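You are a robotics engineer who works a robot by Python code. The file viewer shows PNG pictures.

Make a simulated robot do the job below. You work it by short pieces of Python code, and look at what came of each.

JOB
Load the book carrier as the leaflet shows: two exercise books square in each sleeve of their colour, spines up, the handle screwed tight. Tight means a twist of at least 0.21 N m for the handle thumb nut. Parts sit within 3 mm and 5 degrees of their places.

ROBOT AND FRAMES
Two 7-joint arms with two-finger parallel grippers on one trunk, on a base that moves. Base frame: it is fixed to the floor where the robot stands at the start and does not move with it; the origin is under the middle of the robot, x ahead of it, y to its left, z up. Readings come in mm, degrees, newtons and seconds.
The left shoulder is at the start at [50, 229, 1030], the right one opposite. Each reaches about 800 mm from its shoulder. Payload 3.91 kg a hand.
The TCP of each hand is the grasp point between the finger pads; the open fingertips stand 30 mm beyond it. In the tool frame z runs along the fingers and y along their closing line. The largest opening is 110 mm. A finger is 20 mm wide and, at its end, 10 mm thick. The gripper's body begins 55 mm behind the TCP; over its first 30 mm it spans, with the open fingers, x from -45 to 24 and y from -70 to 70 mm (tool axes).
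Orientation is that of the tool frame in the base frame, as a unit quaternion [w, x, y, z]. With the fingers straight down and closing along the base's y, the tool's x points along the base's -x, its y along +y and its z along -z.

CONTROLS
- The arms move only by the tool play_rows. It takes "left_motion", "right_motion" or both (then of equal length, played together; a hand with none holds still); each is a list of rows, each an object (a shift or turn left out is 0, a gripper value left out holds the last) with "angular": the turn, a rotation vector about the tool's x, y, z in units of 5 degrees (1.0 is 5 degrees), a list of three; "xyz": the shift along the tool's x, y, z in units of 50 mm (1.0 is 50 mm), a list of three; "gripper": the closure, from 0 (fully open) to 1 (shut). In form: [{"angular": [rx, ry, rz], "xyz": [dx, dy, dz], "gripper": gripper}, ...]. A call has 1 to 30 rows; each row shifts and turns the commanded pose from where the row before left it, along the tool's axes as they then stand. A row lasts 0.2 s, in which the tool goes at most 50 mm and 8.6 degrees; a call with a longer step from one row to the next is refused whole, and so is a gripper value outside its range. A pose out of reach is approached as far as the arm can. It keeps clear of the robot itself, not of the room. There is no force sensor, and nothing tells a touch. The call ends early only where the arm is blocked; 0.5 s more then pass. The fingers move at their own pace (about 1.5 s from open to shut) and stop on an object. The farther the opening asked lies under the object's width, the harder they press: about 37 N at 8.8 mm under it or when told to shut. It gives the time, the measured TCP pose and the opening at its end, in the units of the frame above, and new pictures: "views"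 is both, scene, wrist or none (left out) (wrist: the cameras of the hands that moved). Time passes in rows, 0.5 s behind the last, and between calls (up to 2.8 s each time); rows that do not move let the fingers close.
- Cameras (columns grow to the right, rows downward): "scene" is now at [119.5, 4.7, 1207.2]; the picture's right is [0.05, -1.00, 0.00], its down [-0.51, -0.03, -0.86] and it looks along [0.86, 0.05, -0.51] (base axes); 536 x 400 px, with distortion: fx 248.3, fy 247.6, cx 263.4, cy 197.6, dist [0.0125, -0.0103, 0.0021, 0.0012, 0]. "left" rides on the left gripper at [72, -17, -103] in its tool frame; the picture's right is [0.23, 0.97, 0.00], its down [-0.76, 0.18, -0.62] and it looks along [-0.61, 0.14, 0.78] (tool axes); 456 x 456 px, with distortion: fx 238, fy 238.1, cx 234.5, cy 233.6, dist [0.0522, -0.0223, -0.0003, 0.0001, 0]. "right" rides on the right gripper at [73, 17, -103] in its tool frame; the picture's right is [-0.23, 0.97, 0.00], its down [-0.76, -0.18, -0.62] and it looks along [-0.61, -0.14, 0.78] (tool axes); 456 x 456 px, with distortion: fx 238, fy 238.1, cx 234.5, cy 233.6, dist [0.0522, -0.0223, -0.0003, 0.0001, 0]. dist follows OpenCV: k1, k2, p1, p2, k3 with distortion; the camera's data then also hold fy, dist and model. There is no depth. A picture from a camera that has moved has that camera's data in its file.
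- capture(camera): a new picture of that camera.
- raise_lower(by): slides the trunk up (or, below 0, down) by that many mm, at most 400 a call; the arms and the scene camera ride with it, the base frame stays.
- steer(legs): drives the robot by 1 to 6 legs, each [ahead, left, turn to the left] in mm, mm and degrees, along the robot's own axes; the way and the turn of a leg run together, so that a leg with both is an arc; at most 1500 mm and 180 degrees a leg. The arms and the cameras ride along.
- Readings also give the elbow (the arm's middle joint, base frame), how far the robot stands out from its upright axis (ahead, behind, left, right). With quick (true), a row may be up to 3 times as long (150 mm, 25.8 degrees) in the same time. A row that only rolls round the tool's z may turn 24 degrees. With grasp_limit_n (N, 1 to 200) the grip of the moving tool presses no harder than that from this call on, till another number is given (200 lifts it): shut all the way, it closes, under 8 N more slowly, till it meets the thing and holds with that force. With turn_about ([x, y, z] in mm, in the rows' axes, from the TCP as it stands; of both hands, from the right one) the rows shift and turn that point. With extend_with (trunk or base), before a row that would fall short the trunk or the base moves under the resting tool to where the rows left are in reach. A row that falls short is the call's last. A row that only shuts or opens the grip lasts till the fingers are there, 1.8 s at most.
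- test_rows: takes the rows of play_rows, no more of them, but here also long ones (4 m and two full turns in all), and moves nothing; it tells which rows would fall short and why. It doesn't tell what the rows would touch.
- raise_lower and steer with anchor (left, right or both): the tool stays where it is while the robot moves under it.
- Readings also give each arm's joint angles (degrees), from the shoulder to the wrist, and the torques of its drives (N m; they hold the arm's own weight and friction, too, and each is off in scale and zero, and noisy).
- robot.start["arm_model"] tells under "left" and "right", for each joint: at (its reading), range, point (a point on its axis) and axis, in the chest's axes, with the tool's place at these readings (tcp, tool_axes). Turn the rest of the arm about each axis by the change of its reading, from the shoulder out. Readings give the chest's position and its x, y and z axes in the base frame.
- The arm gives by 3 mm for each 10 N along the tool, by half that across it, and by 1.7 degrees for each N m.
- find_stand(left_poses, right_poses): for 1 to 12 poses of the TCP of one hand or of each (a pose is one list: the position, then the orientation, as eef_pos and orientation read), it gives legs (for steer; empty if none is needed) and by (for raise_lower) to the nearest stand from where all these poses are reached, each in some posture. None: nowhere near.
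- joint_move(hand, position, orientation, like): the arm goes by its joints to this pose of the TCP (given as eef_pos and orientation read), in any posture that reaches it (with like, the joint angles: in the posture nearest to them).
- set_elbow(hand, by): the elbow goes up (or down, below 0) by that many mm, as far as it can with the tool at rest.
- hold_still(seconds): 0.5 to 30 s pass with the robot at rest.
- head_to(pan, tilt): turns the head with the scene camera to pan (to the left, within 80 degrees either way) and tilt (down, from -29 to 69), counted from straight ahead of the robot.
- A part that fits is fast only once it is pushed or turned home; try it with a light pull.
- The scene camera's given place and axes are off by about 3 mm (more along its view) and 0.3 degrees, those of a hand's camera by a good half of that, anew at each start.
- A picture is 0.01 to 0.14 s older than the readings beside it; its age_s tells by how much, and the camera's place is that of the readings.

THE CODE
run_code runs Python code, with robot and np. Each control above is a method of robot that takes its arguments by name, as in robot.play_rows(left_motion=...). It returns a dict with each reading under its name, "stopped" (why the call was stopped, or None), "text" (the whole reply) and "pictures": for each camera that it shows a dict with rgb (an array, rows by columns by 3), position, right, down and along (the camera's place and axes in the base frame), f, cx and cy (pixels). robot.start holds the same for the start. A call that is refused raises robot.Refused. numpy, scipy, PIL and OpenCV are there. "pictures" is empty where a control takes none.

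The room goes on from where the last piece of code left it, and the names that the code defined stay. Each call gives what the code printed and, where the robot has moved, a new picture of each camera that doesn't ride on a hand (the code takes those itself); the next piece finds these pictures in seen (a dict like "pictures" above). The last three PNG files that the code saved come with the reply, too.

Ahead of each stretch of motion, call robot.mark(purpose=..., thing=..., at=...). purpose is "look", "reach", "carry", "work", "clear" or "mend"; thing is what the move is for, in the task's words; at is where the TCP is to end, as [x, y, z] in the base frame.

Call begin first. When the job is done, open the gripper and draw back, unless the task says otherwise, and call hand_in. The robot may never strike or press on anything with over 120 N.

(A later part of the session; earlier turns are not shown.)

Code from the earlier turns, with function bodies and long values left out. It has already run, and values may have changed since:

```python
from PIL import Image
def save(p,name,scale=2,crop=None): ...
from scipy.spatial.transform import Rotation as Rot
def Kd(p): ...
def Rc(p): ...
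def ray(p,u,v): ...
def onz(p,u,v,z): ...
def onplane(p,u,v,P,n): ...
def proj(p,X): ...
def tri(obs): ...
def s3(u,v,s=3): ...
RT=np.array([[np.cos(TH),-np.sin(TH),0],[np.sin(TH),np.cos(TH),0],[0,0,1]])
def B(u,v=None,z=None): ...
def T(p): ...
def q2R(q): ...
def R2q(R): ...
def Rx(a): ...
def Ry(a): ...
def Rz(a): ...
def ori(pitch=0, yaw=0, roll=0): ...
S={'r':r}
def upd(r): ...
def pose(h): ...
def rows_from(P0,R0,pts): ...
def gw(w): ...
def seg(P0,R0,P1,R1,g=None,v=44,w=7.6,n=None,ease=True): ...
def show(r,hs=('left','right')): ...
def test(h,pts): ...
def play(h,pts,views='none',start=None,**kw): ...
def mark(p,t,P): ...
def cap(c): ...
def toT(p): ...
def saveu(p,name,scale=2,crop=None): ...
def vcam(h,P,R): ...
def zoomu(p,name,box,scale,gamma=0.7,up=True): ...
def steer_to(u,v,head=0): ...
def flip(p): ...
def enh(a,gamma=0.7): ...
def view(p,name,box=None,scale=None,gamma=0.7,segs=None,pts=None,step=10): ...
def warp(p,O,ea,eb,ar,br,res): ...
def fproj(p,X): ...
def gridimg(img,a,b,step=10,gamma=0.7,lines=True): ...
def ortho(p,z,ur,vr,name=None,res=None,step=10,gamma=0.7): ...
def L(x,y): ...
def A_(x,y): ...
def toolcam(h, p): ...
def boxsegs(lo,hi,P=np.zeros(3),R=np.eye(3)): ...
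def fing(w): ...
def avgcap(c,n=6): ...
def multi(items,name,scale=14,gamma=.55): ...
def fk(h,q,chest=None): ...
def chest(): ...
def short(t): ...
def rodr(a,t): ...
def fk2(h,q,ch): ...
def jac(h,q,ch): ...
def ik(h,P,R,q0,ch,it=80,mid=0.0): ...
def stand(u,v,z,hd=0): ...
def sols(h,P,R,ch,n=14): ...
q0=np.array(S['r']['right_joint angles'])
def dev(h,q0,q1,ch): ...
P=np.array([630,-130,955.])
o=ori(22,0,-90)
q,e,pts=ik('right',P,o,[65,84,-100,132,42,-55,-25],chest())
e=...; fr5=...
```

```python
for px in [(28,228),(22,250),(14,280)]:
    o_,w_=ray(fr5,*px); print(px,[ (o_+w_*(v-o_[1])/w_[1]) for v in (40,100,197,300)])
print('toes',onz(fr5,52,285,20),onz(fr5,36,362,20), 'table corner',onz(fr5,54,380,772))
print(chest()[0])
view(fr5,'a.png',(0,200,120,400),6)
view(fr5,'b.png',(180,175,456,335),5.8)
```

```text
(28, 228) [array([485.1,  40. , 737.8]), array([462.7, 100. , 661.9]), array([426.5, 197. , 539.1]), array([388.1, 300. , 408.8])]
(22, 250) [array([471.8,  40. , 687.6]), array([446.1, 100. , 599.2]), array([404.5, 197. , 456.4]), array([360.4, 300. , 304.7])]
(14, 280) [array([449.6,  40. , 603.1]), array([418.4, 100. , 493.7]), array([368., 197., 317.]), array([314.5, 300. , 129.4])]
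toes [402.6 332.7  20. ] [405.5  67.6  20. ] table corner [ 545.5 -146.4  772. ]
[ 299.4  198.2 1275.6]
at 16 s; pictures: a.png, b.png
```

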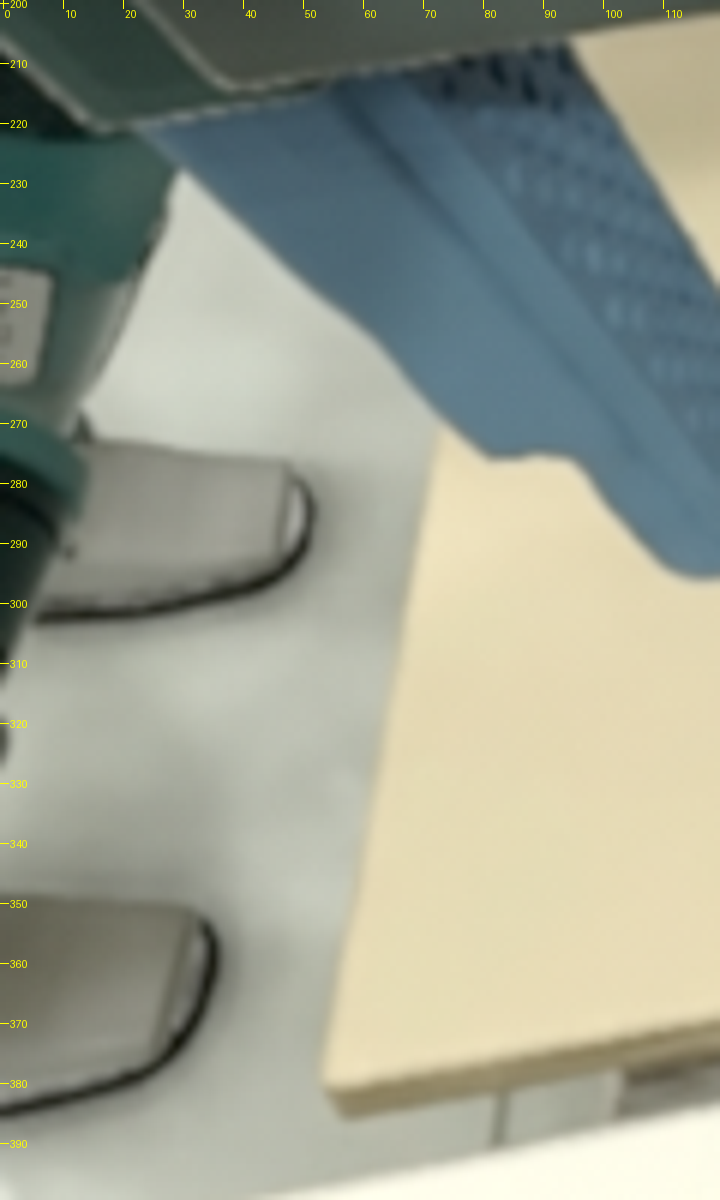

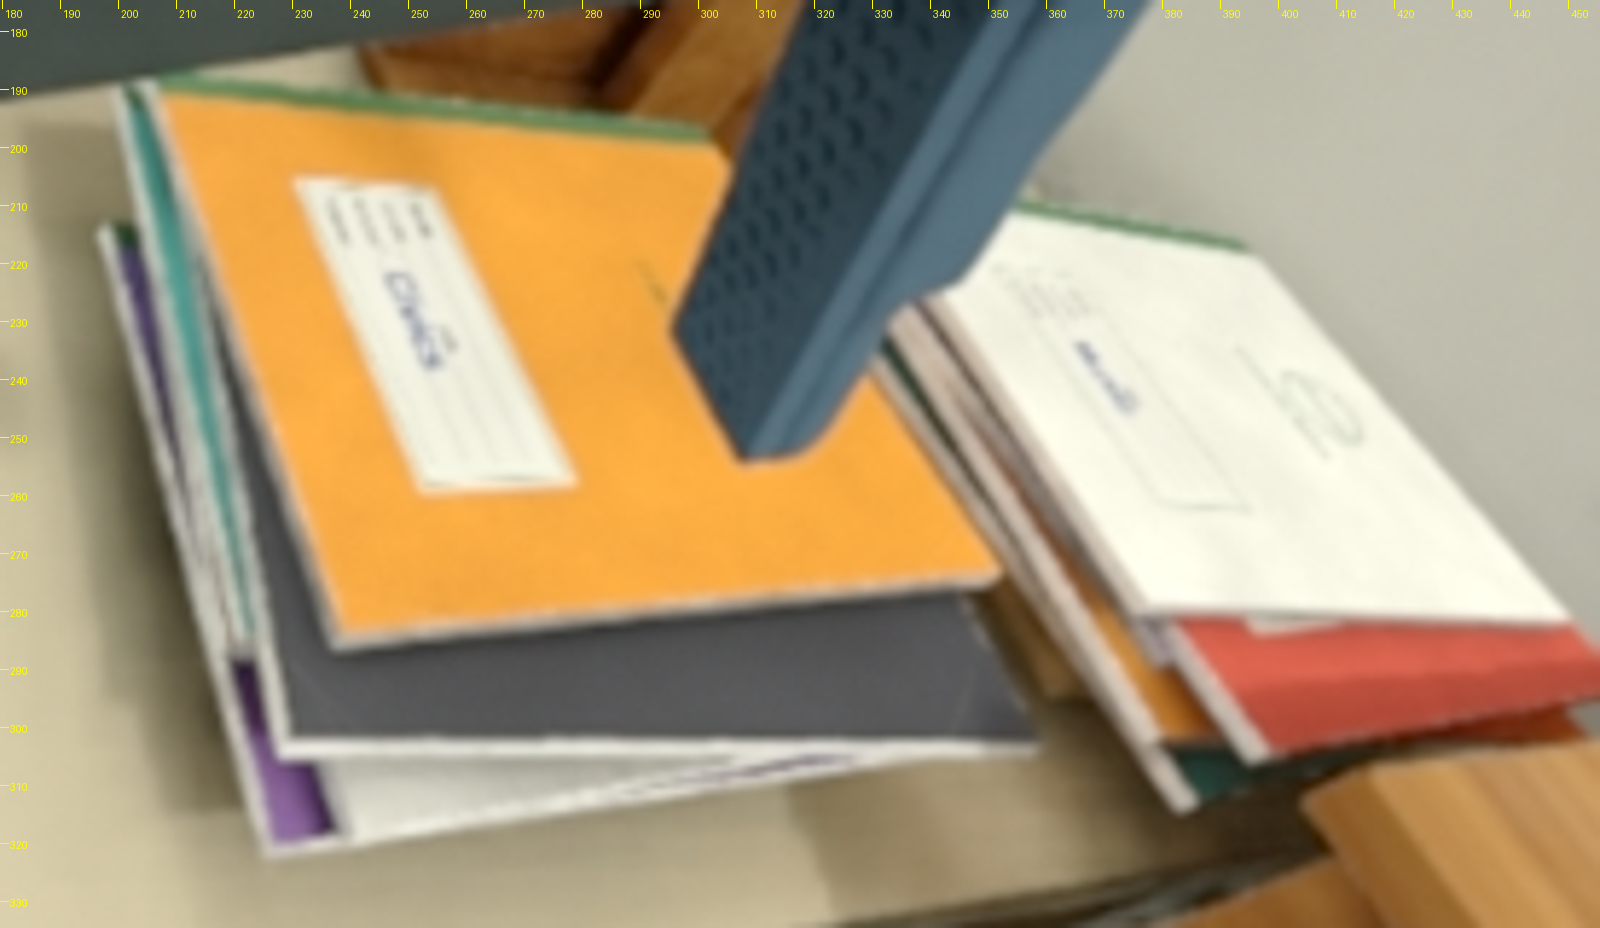

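```python
pl5=avgcap('left'); fl5=flip(pl5); PO={'fl5':pose('left'),'fr5':pose('right')}
x,y,hd=S['r']['robot x, y, heading']; print(T([x,y,0]),hd)
legs=steer_to(372,160);print(legs)
mark('reach','red sleeve',[965,447,1168])
r=upd(robot.steer(legs=legs)); show(r); print(r['robot x, y, heading'],chest()[0])
ps6=avgcap('scene'); fl6=flip(avgcap('left')); fr6=flip(avgcap('right'))
view(ps6,'s.png',(60,120,460,380)); view(fl6,'a.png',(0,140,456,456)); view(fr6,'b.png',(0,140,456,456))
```

```text
left noise 2.763618348042018 [0. 0. 0.]
[297.5 196.2   0. ] -13.7
[[74.43223561470145, -36.38799206011681, -0.3000000000000007]]
t 17.2 stopped None
left [ 965.3  447.2 1168.4] x [-0.996, 0.004, -0.087] y [0.005, 1.0, -0.003] z [0.087, -0.004, -0.996] w 110.1 q [95.5, 38.3, -83.7, 65.9, 87.8, -96.1, 27.2] elb [ 678.8  569.1 1303.3]
right [ 706.1 -166.4  954.2] x [-0.004, -1.0, -0.001] y [-0.927, 0.004, -0.376] z [0.376, -0.001, -0.927] w 110.0 q [51.9, 86.8, -86.6, 134.6, 41.5, -55.9, -26.2] elb [ 453.8 -373.8 1252.7]
[400.9, 64.6, -14.3] [ 374.1  160.3 1274.7]
scene noise 0.6968663350868032 [0. 0. 0.]
left noise 2.7507649157929066 [0. 0. 0.]
right noise 1.6390201264865025 [0. 0. 0.]
at 17 s; pictures: scene, s.png, a.png, b.png
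```

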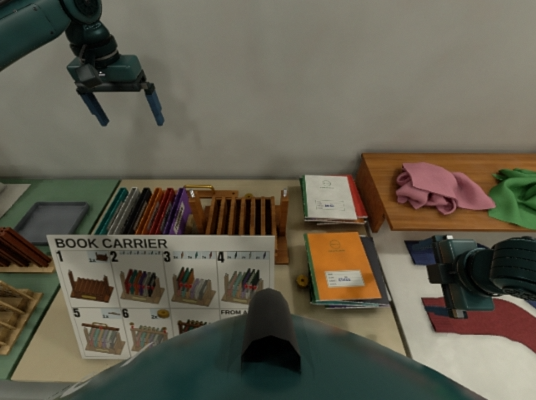

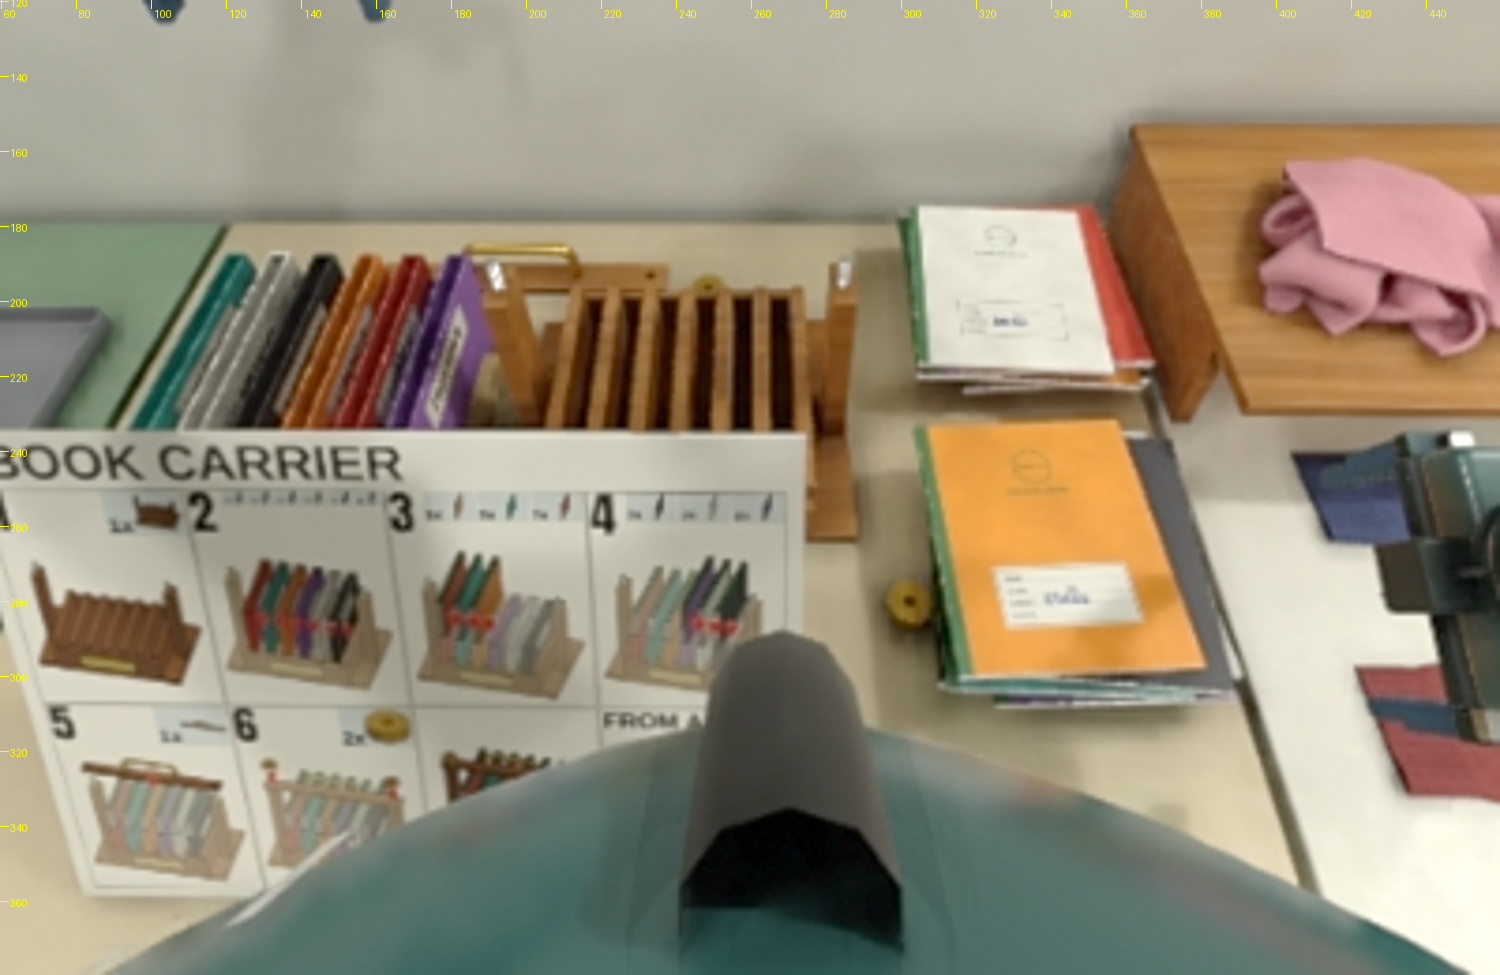

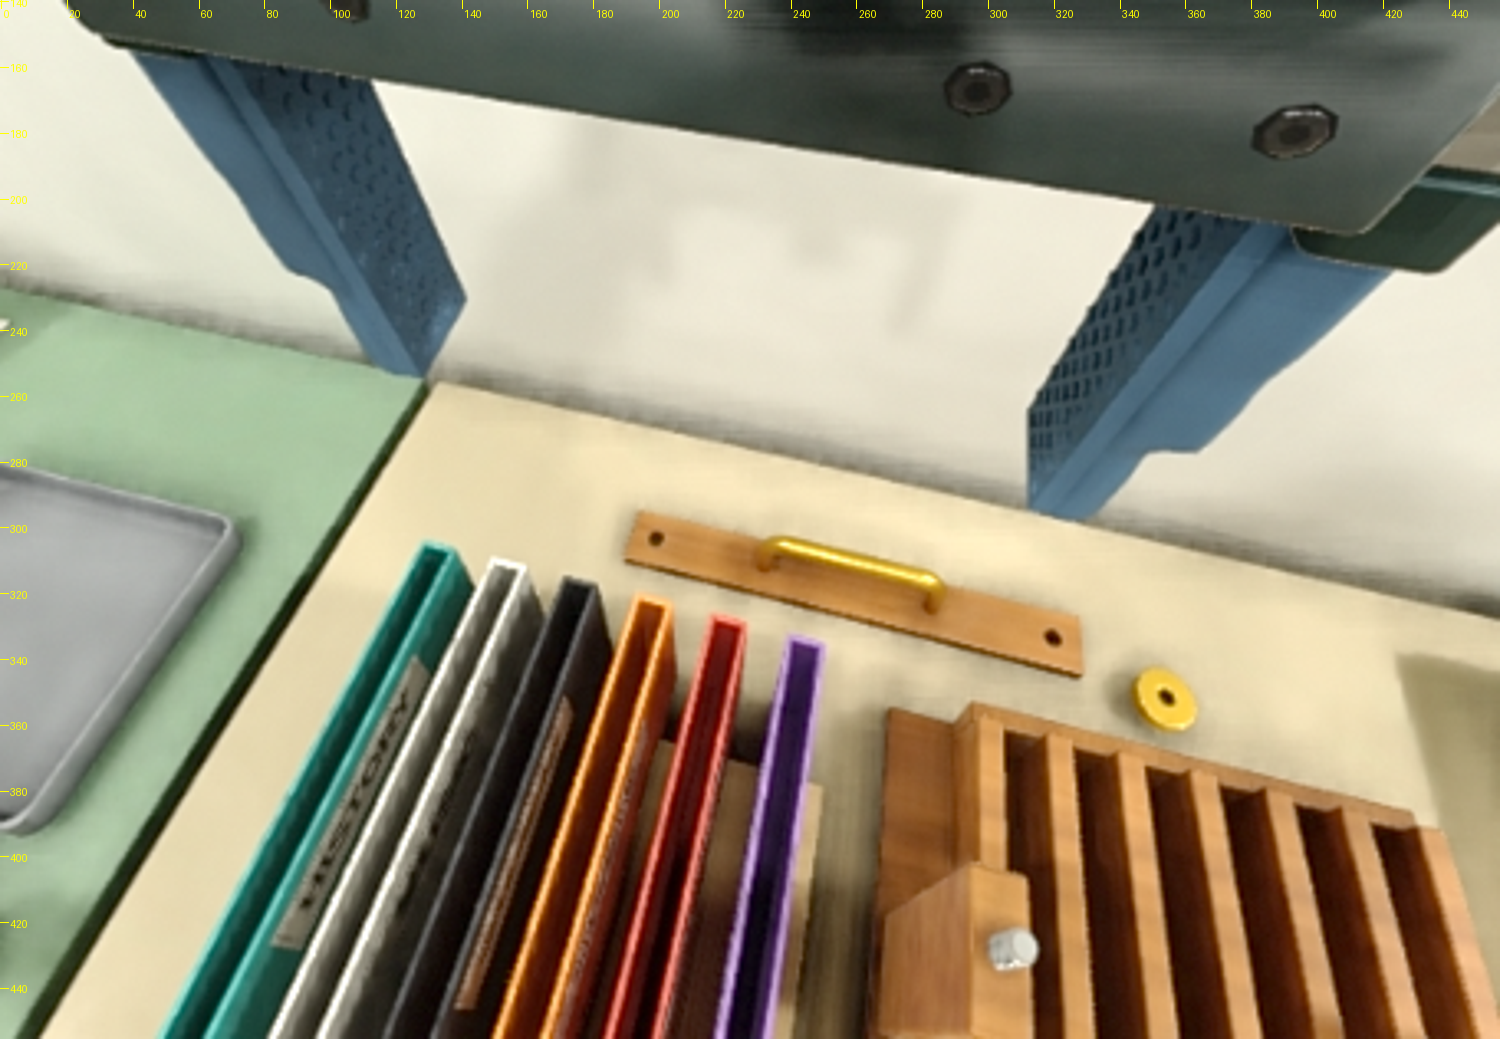

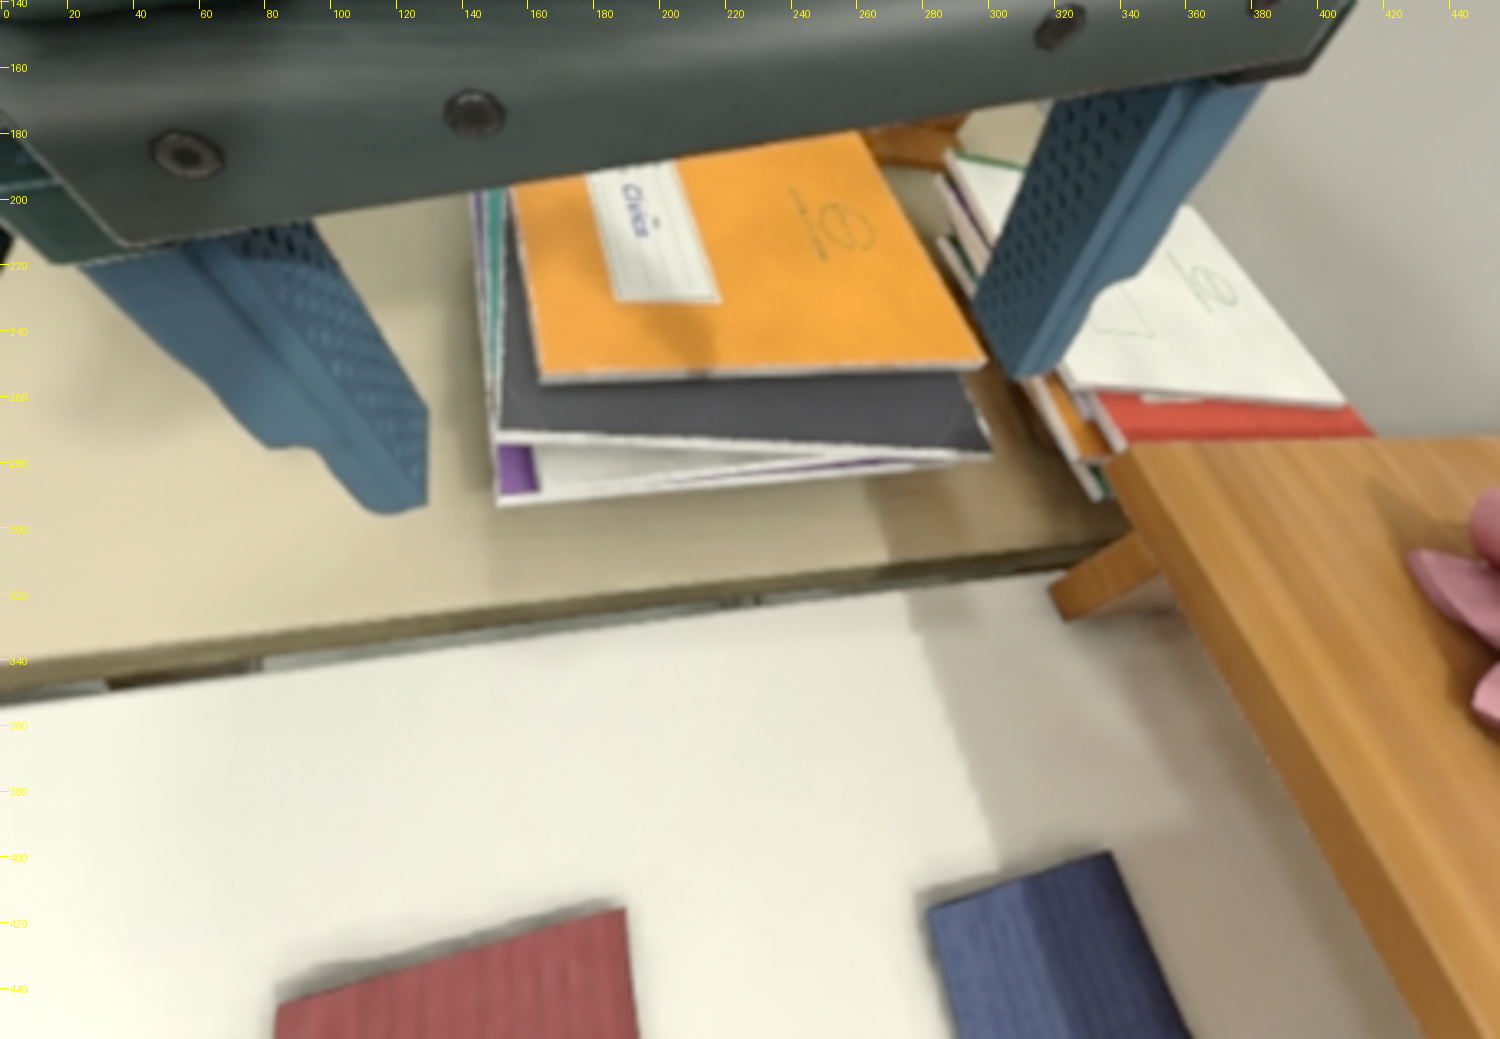

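```python
PO['fl6']=pose('left');PO['fr6']=pose('right')
def clear(h,q=None,ch=None):
    pts=fk2(h,q if q is not None else S['r'][h+'_joint angles'],ch or chest())[2]
    X=np.vstack([np.linspace(pts[1],pts[3],20),np.linspace(pts[3],pts[5],30)])
    L=np.array([[591,142,778],[735,142,1044]]); d=[]
    for x in X:
        a=L[1]-L[0]; t=np.clip(((x-L[0])*[1,0,1])@a/(a@a),0,1); c=L[0]+t*a; c[1]=np.clip(x[1],142,563); d.append(np.linalg.norm(x-c))
    return round(min(d))
P=np.array([908,452.,965]);o=ori(0,-0.85)
mark('reach','red sleeve',P)
r=play('left',seg(*pose('left'),P,o,g=gw(28)),views='wrist'); print(clear('left'))
p=toT(r['pictures']['left']);P_,R_=pose('left');print(R_.T@(p['position']-P_))
p=avgcap('left');print(R_.T@(p['position']-P_)); fl7=flip(p); PO['fl7']=pose('left')
view(fl7,'a.png',(0,140,456,456))
```

```text
t 18.9 stopped None
left [908.3 452.7 963.5] x [-1.0, 0.014, 0.002] y [0.014, 1.0, -0.0] z [-0.002, -0.0, -1.0] w 28.0 q [75.3, 44.7, -89.2, 76.7, 82.0, -78.6, 32.0] elb [ 651.1  595.4 1216.3]
148
[  71.1  -16.6 -104.2]
left noise 3.6090494778996214 [0. 0. 0.]
[  71.1  -16.6 -104.2]
at 19 s; pictures: scene, a.png
```

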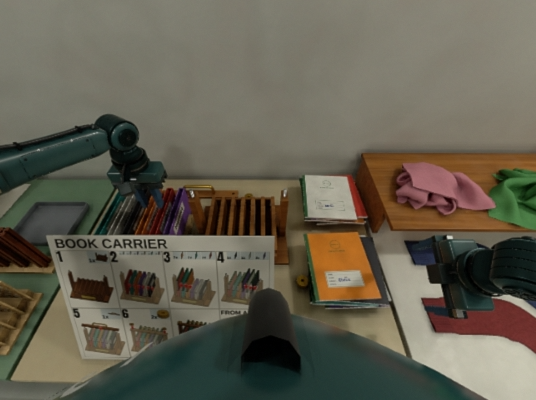

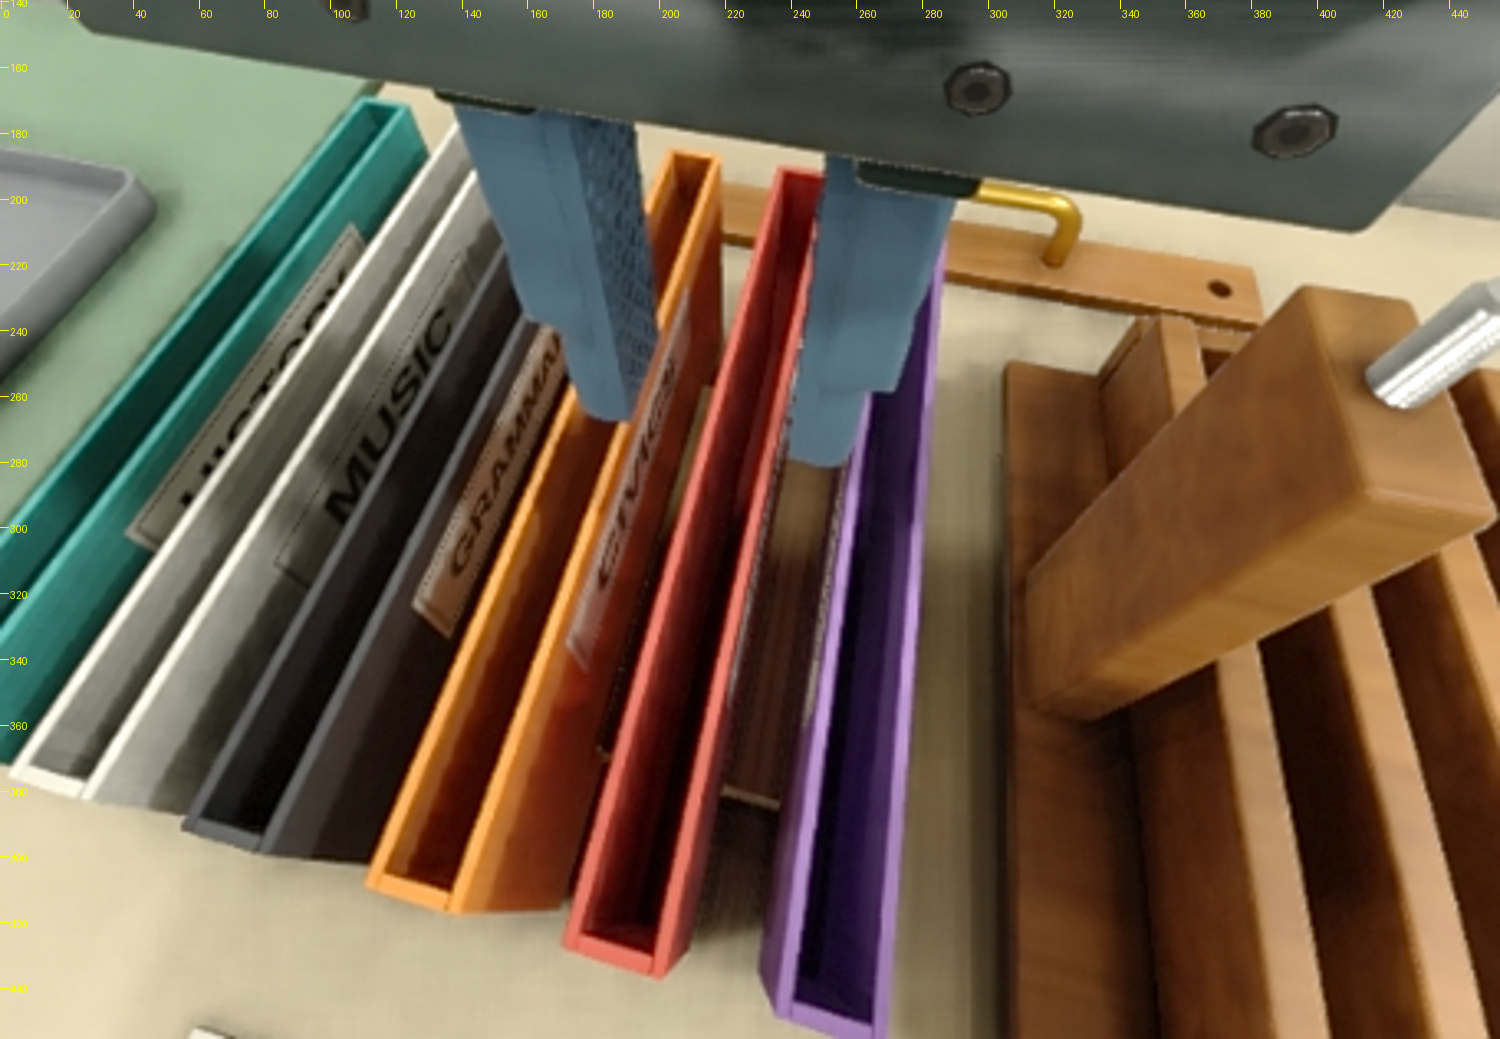

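```python
multi([(fl5,(160,260,290,310)),],'a.png',11)
multi([(fl6,(120,290,260,350)),],'b.png',11)
multi([(fl7,(100,160,260,210)),],'c.png',9.5)
ims=[Image.open(n).copy() for n in ('a.png','b.png','c.png')]
o=Image.new('RGB',(max(i.width for i in ims),sum(i.height for i in ims)));y=0
for i in ims:o.paste(i,(0,y));y+=i.height
o.save('a.png')
view(fl5,'b.png',(280,285,456,456),7); view(fl6,'c.png',(260,315,456,456),7)
```

```text
at 19 s; pictures: a.png, b.png, c.png
```

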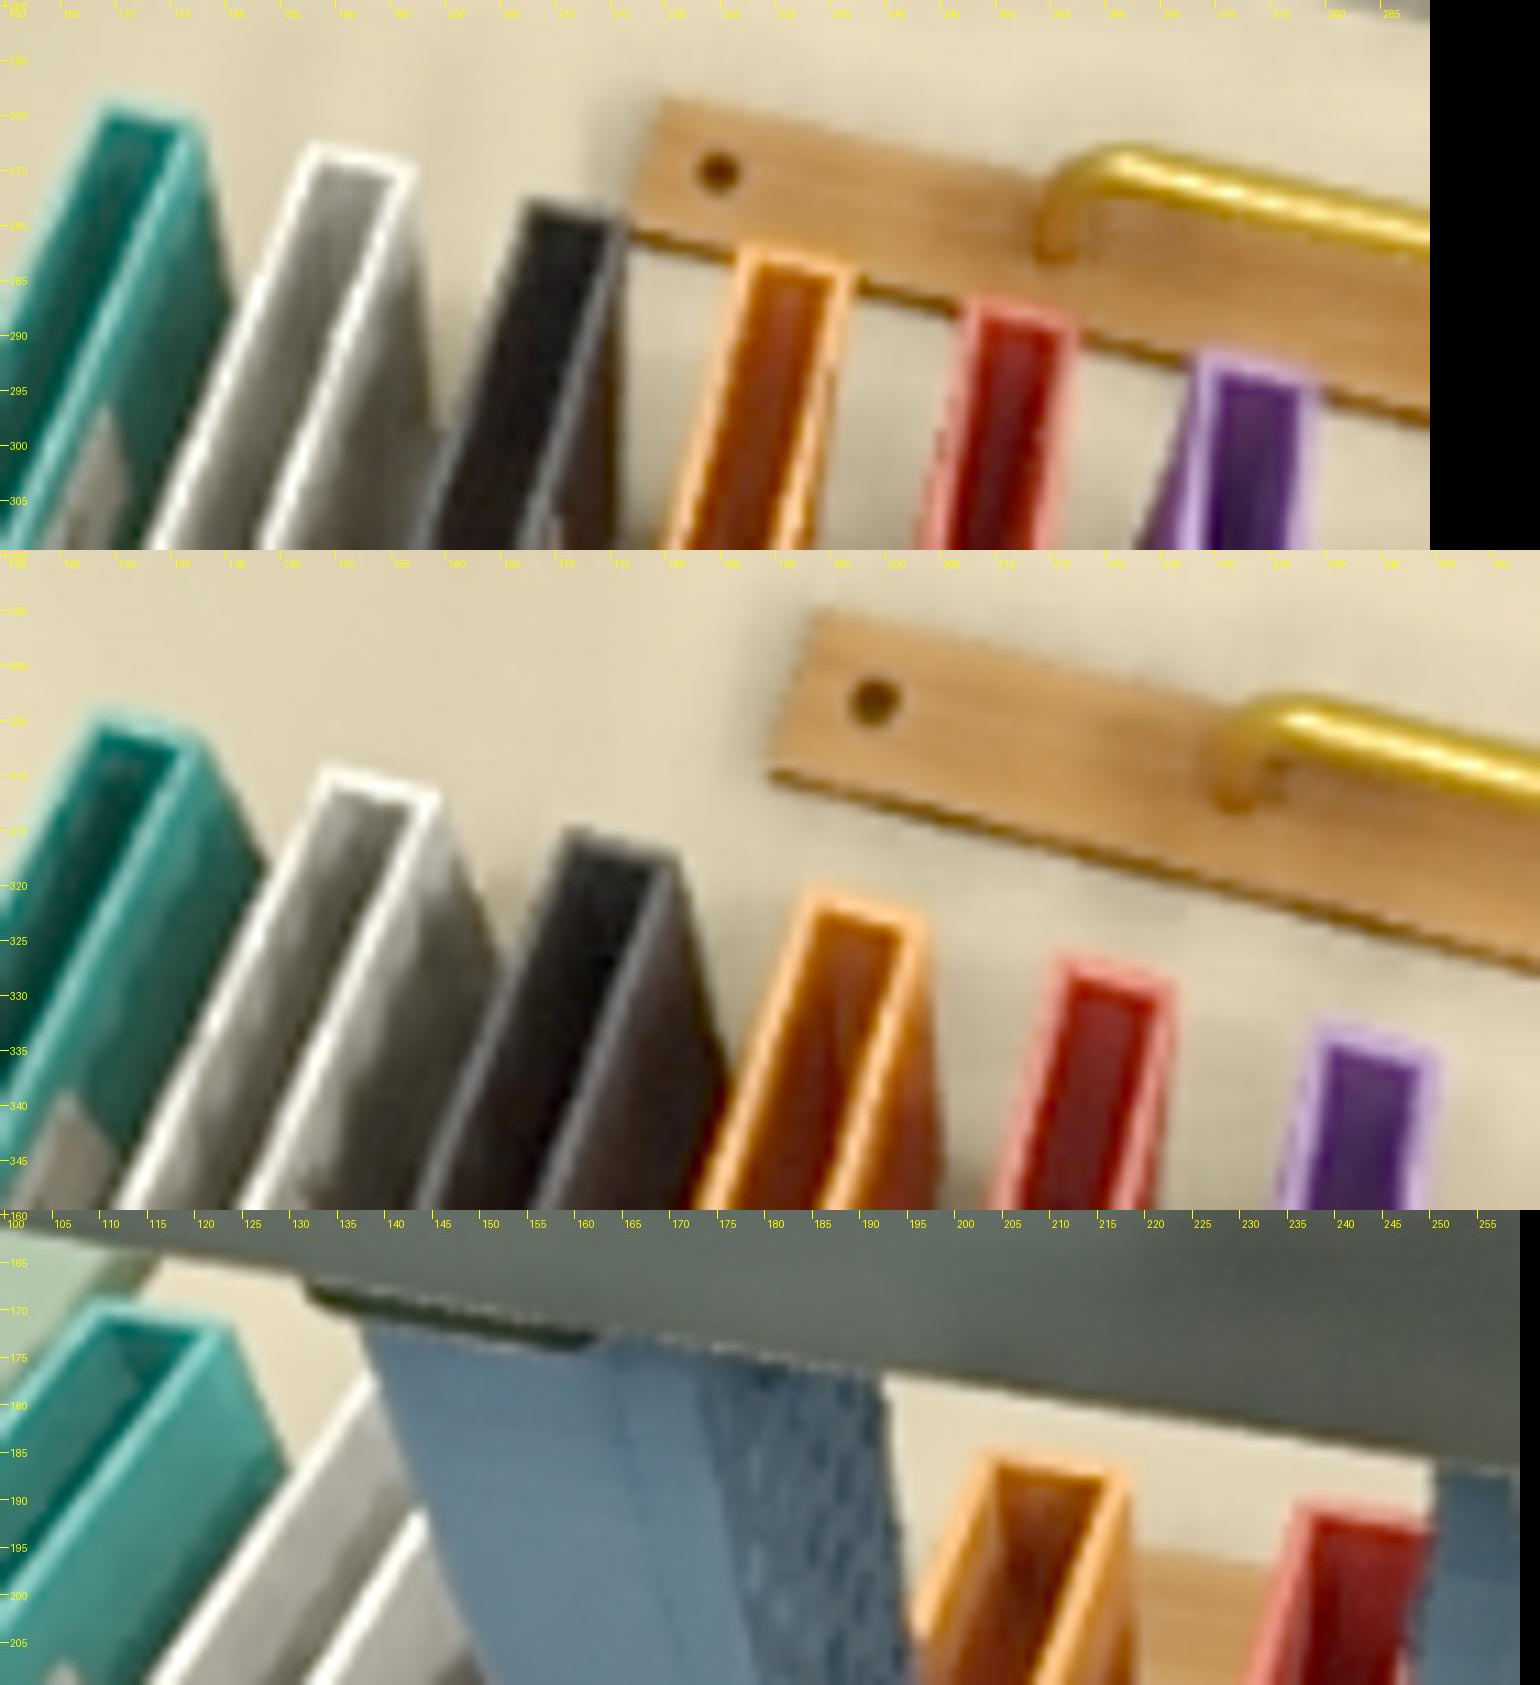

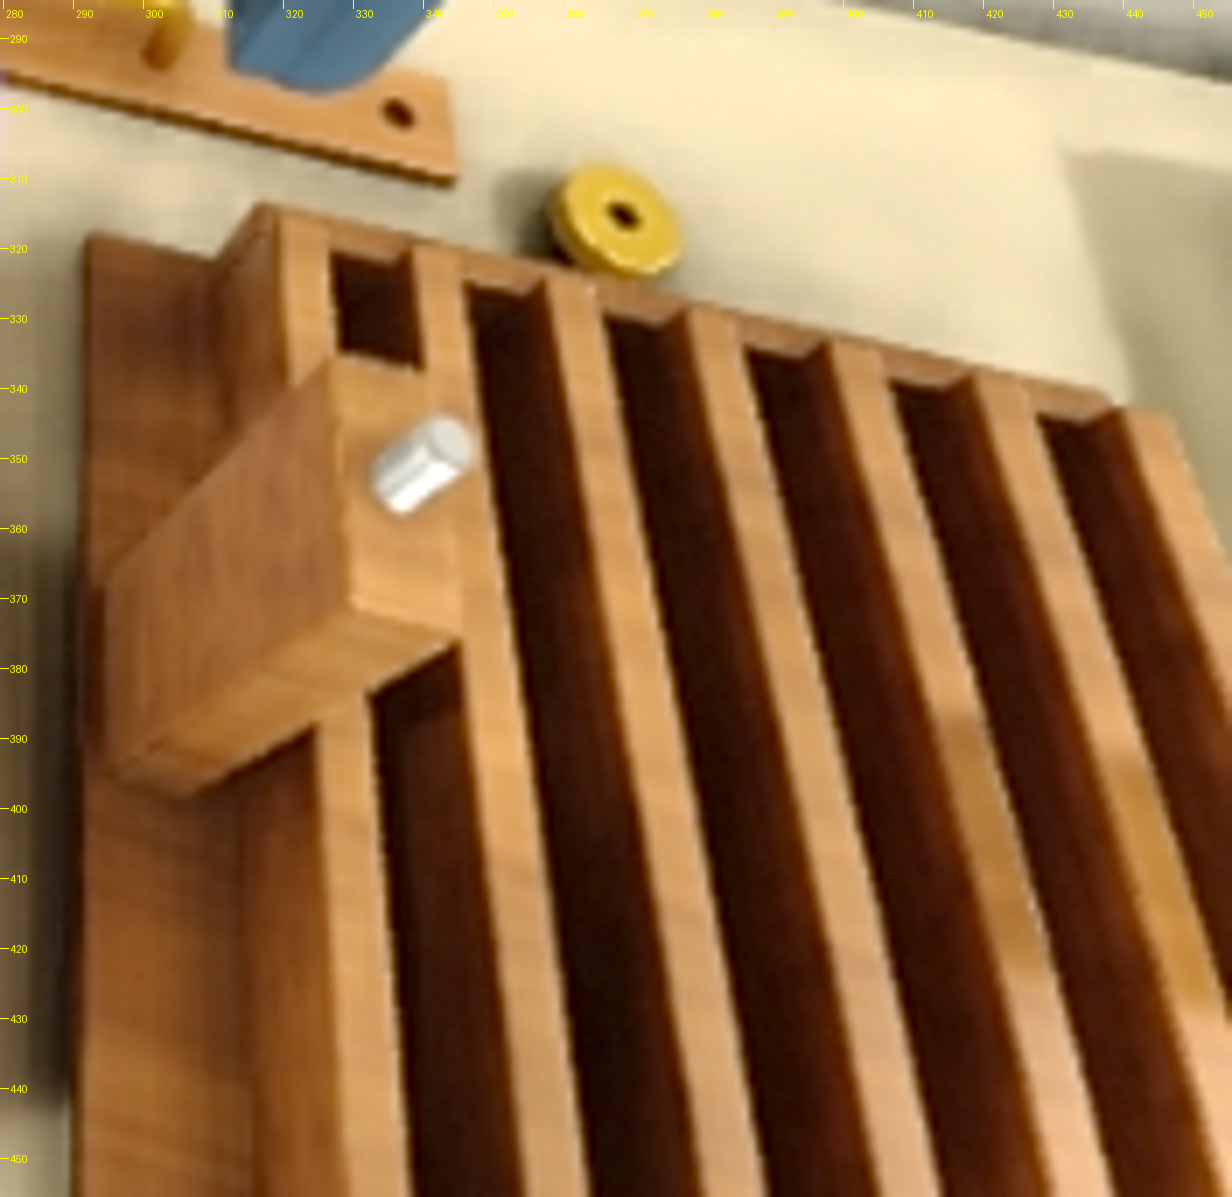

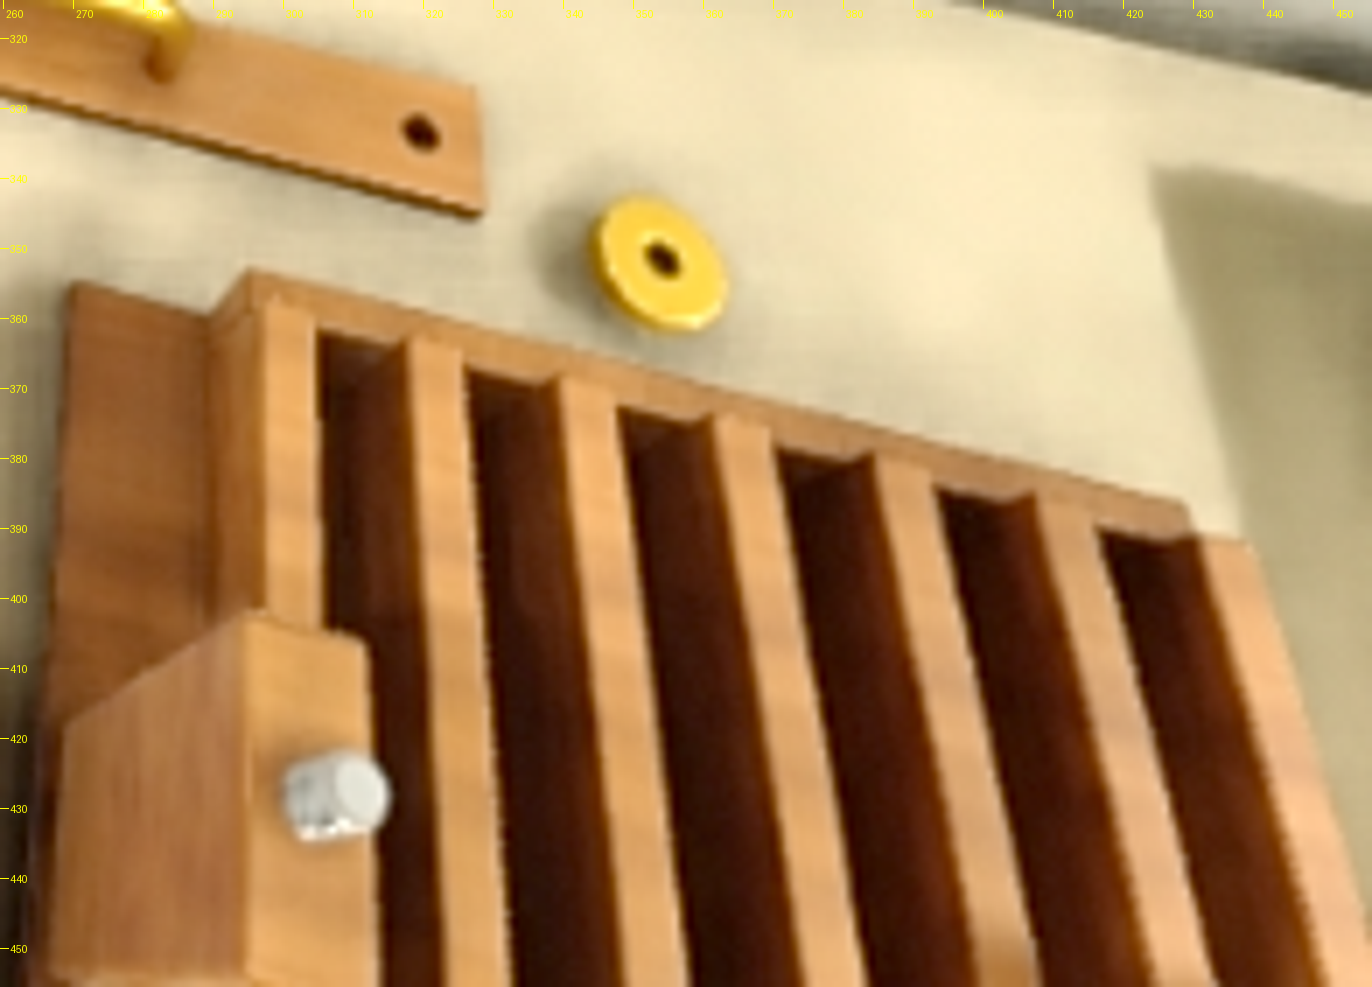

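```python
NOMR={'left':np.array([[0.2266,-0.7613,-0.6075],[0.974,0.177,0.1415],[0,-0.6237,0.7816]]),'right':np.array([[-0.2266,-0.7613,-0.6075],[0.974,-0.177,-0.1415],[0,-0.6237,0.7816]])}
for h in NOMR: u_,s_,vt=np.linalg.svd(NOMR[h]); NOMR[h]=u_@vt
NOM={'left':np.array([72.4,-16.9,-103.4]),'right':np.array([72.4,16.9,-103.4])}
FL=np.diag([-1.,-1,1])
def fuse(h,fp,PR):
    # tool pose from both the camera's reported place and the TCP reading
    Rt=Rc(fp)@FL@NOMR[h].T; R=PR[1]@Rot.from_rotvec(.5*Rot.from_matrix(PR[1].T@Rt).as_rotvec()).as_matrix()
    return .5*(PR[0]+fp['position']-R@NOM[h]),R
MC={'left':np.array([-2,-.66,5.1,0,0,0,0]),'right':np.array([.5,-.9,.4,0,0,0,0])}
def mk(h,fp,P,R,mc=None):
    mc=MC[h] if mc is None else mc; q=dict(fp); q['position']=P+R@(NOM[h]+mc[:3]); M=R@Rot.from_rotvec(np.radians(mc[3:6])).as_matrix()@NOMR[h]@FL
    q['right'],q['down'],q['along']=M.T; q['f']=238*(1+mc[6]/100); q['fy']=238.1*(1+mc[6]/100); q['P']=P;q['R']=R;q['h']=h; return q
V={n:mk(h,globals()[n],*fuse(h,globals()[n],PO[n])) for n,h in (('fl5','left'),('fl6','left'),('fl7','left'),('fr5','right'),('fr6','right'))}
V['ps6']=ps6
def px(x,y,box,s,dy=0): return (box[0]+x/s-.5,box[1]+(y-dy)/s-.5)
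a5=lambda x,y:px(x,y,(160,260),11); a6=lambda x,y:px(x,y,(120,290),11,550); a7=lambda x,y:px(x,y,(100,160),9.5,1210)
b5=lambda x,y:px(x,y,(280,285),7); b6=lambda x,y:px(x,y,(260,315),7); w7=lambda x,y:px(x,y,(0,140),1500/456); c4=lambda x,y:px(x,y,(100,260),6.12); s6=lambda x,y:px(x,y,(60,120),3.75)
OBS={
'teal_far':[('fl5',a5(146,108)),('fl6',a6(146,722)),('fl7',a7(157,1311))],
'orange_far':[('fl5',a5(799,253)),('fl6',a6(866,899)),('fl7',a7(1057,1460))],
'red_far':[('fl5',a5(1021,303)),('fl6',a6(1120,968)),('fl7',a7(1367,1508))],
'purple_far':[('fl5',a5(1257,360)),('fl6',a6(1380,1037))],
'white_far':[('fl5',a5(361,158)),('fl6',a6(381,785))],
'holeL':[('fl5',a5(718,172)),('fl6',a6(875,702))],
'holeR':[('fl5',b5(398,113)),('fl6',b6(421,132)),('fl7',w7(1219,289)),('ps6',s6(650,275))],
'nutB':[('fl5',b5(623,215)),('fl6',b6(663,259)),('ps6',s6(709,286))],
'studL':[('fl5',b5(449,440)),('fl6',b6(362,790))],
'postFL':[('fl5',b5(333,352)),('fl6',b6(244,607)),('fl7',w7(1304,284))],
'postFR':[('fl6',b6(367,639)),('fl7',w7(1412,299))],
'postNL':[('fl5',b5(351,603)),('fl7',w7(1365,497))],
'baseFL':[('fl5',b5(87,231)),('fl6',b6(70,281)),('fl7',w7(1007,362))],
'wallFL':[('fl5',b5(260,201)),('fl6',b6(250,269))],
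'div2':[('fl5',b5(413,247)),('fl6',b6(407,337))],
'div7':[('fl5',b5(1172,416)),('fl6',b6(1252,541)),('ps6',s6(803,290))],
'orange_near':[('fl7',w7(413,897))],'red_near':[('fl7',w7(614,958))],'white_near':[('fl7',w7(52,785))],'black_near':[('fl7',w7(227,839))]}
view(fl5,'a.png',(100,380,280,456),8.5)
view(fl7,'b.png',(0,360,280,456),5.5)
view(fl7,'c.png',(150,220,290,300),10)
```

```text
at 19 s; pictures: a.png, b.png, c.png
```

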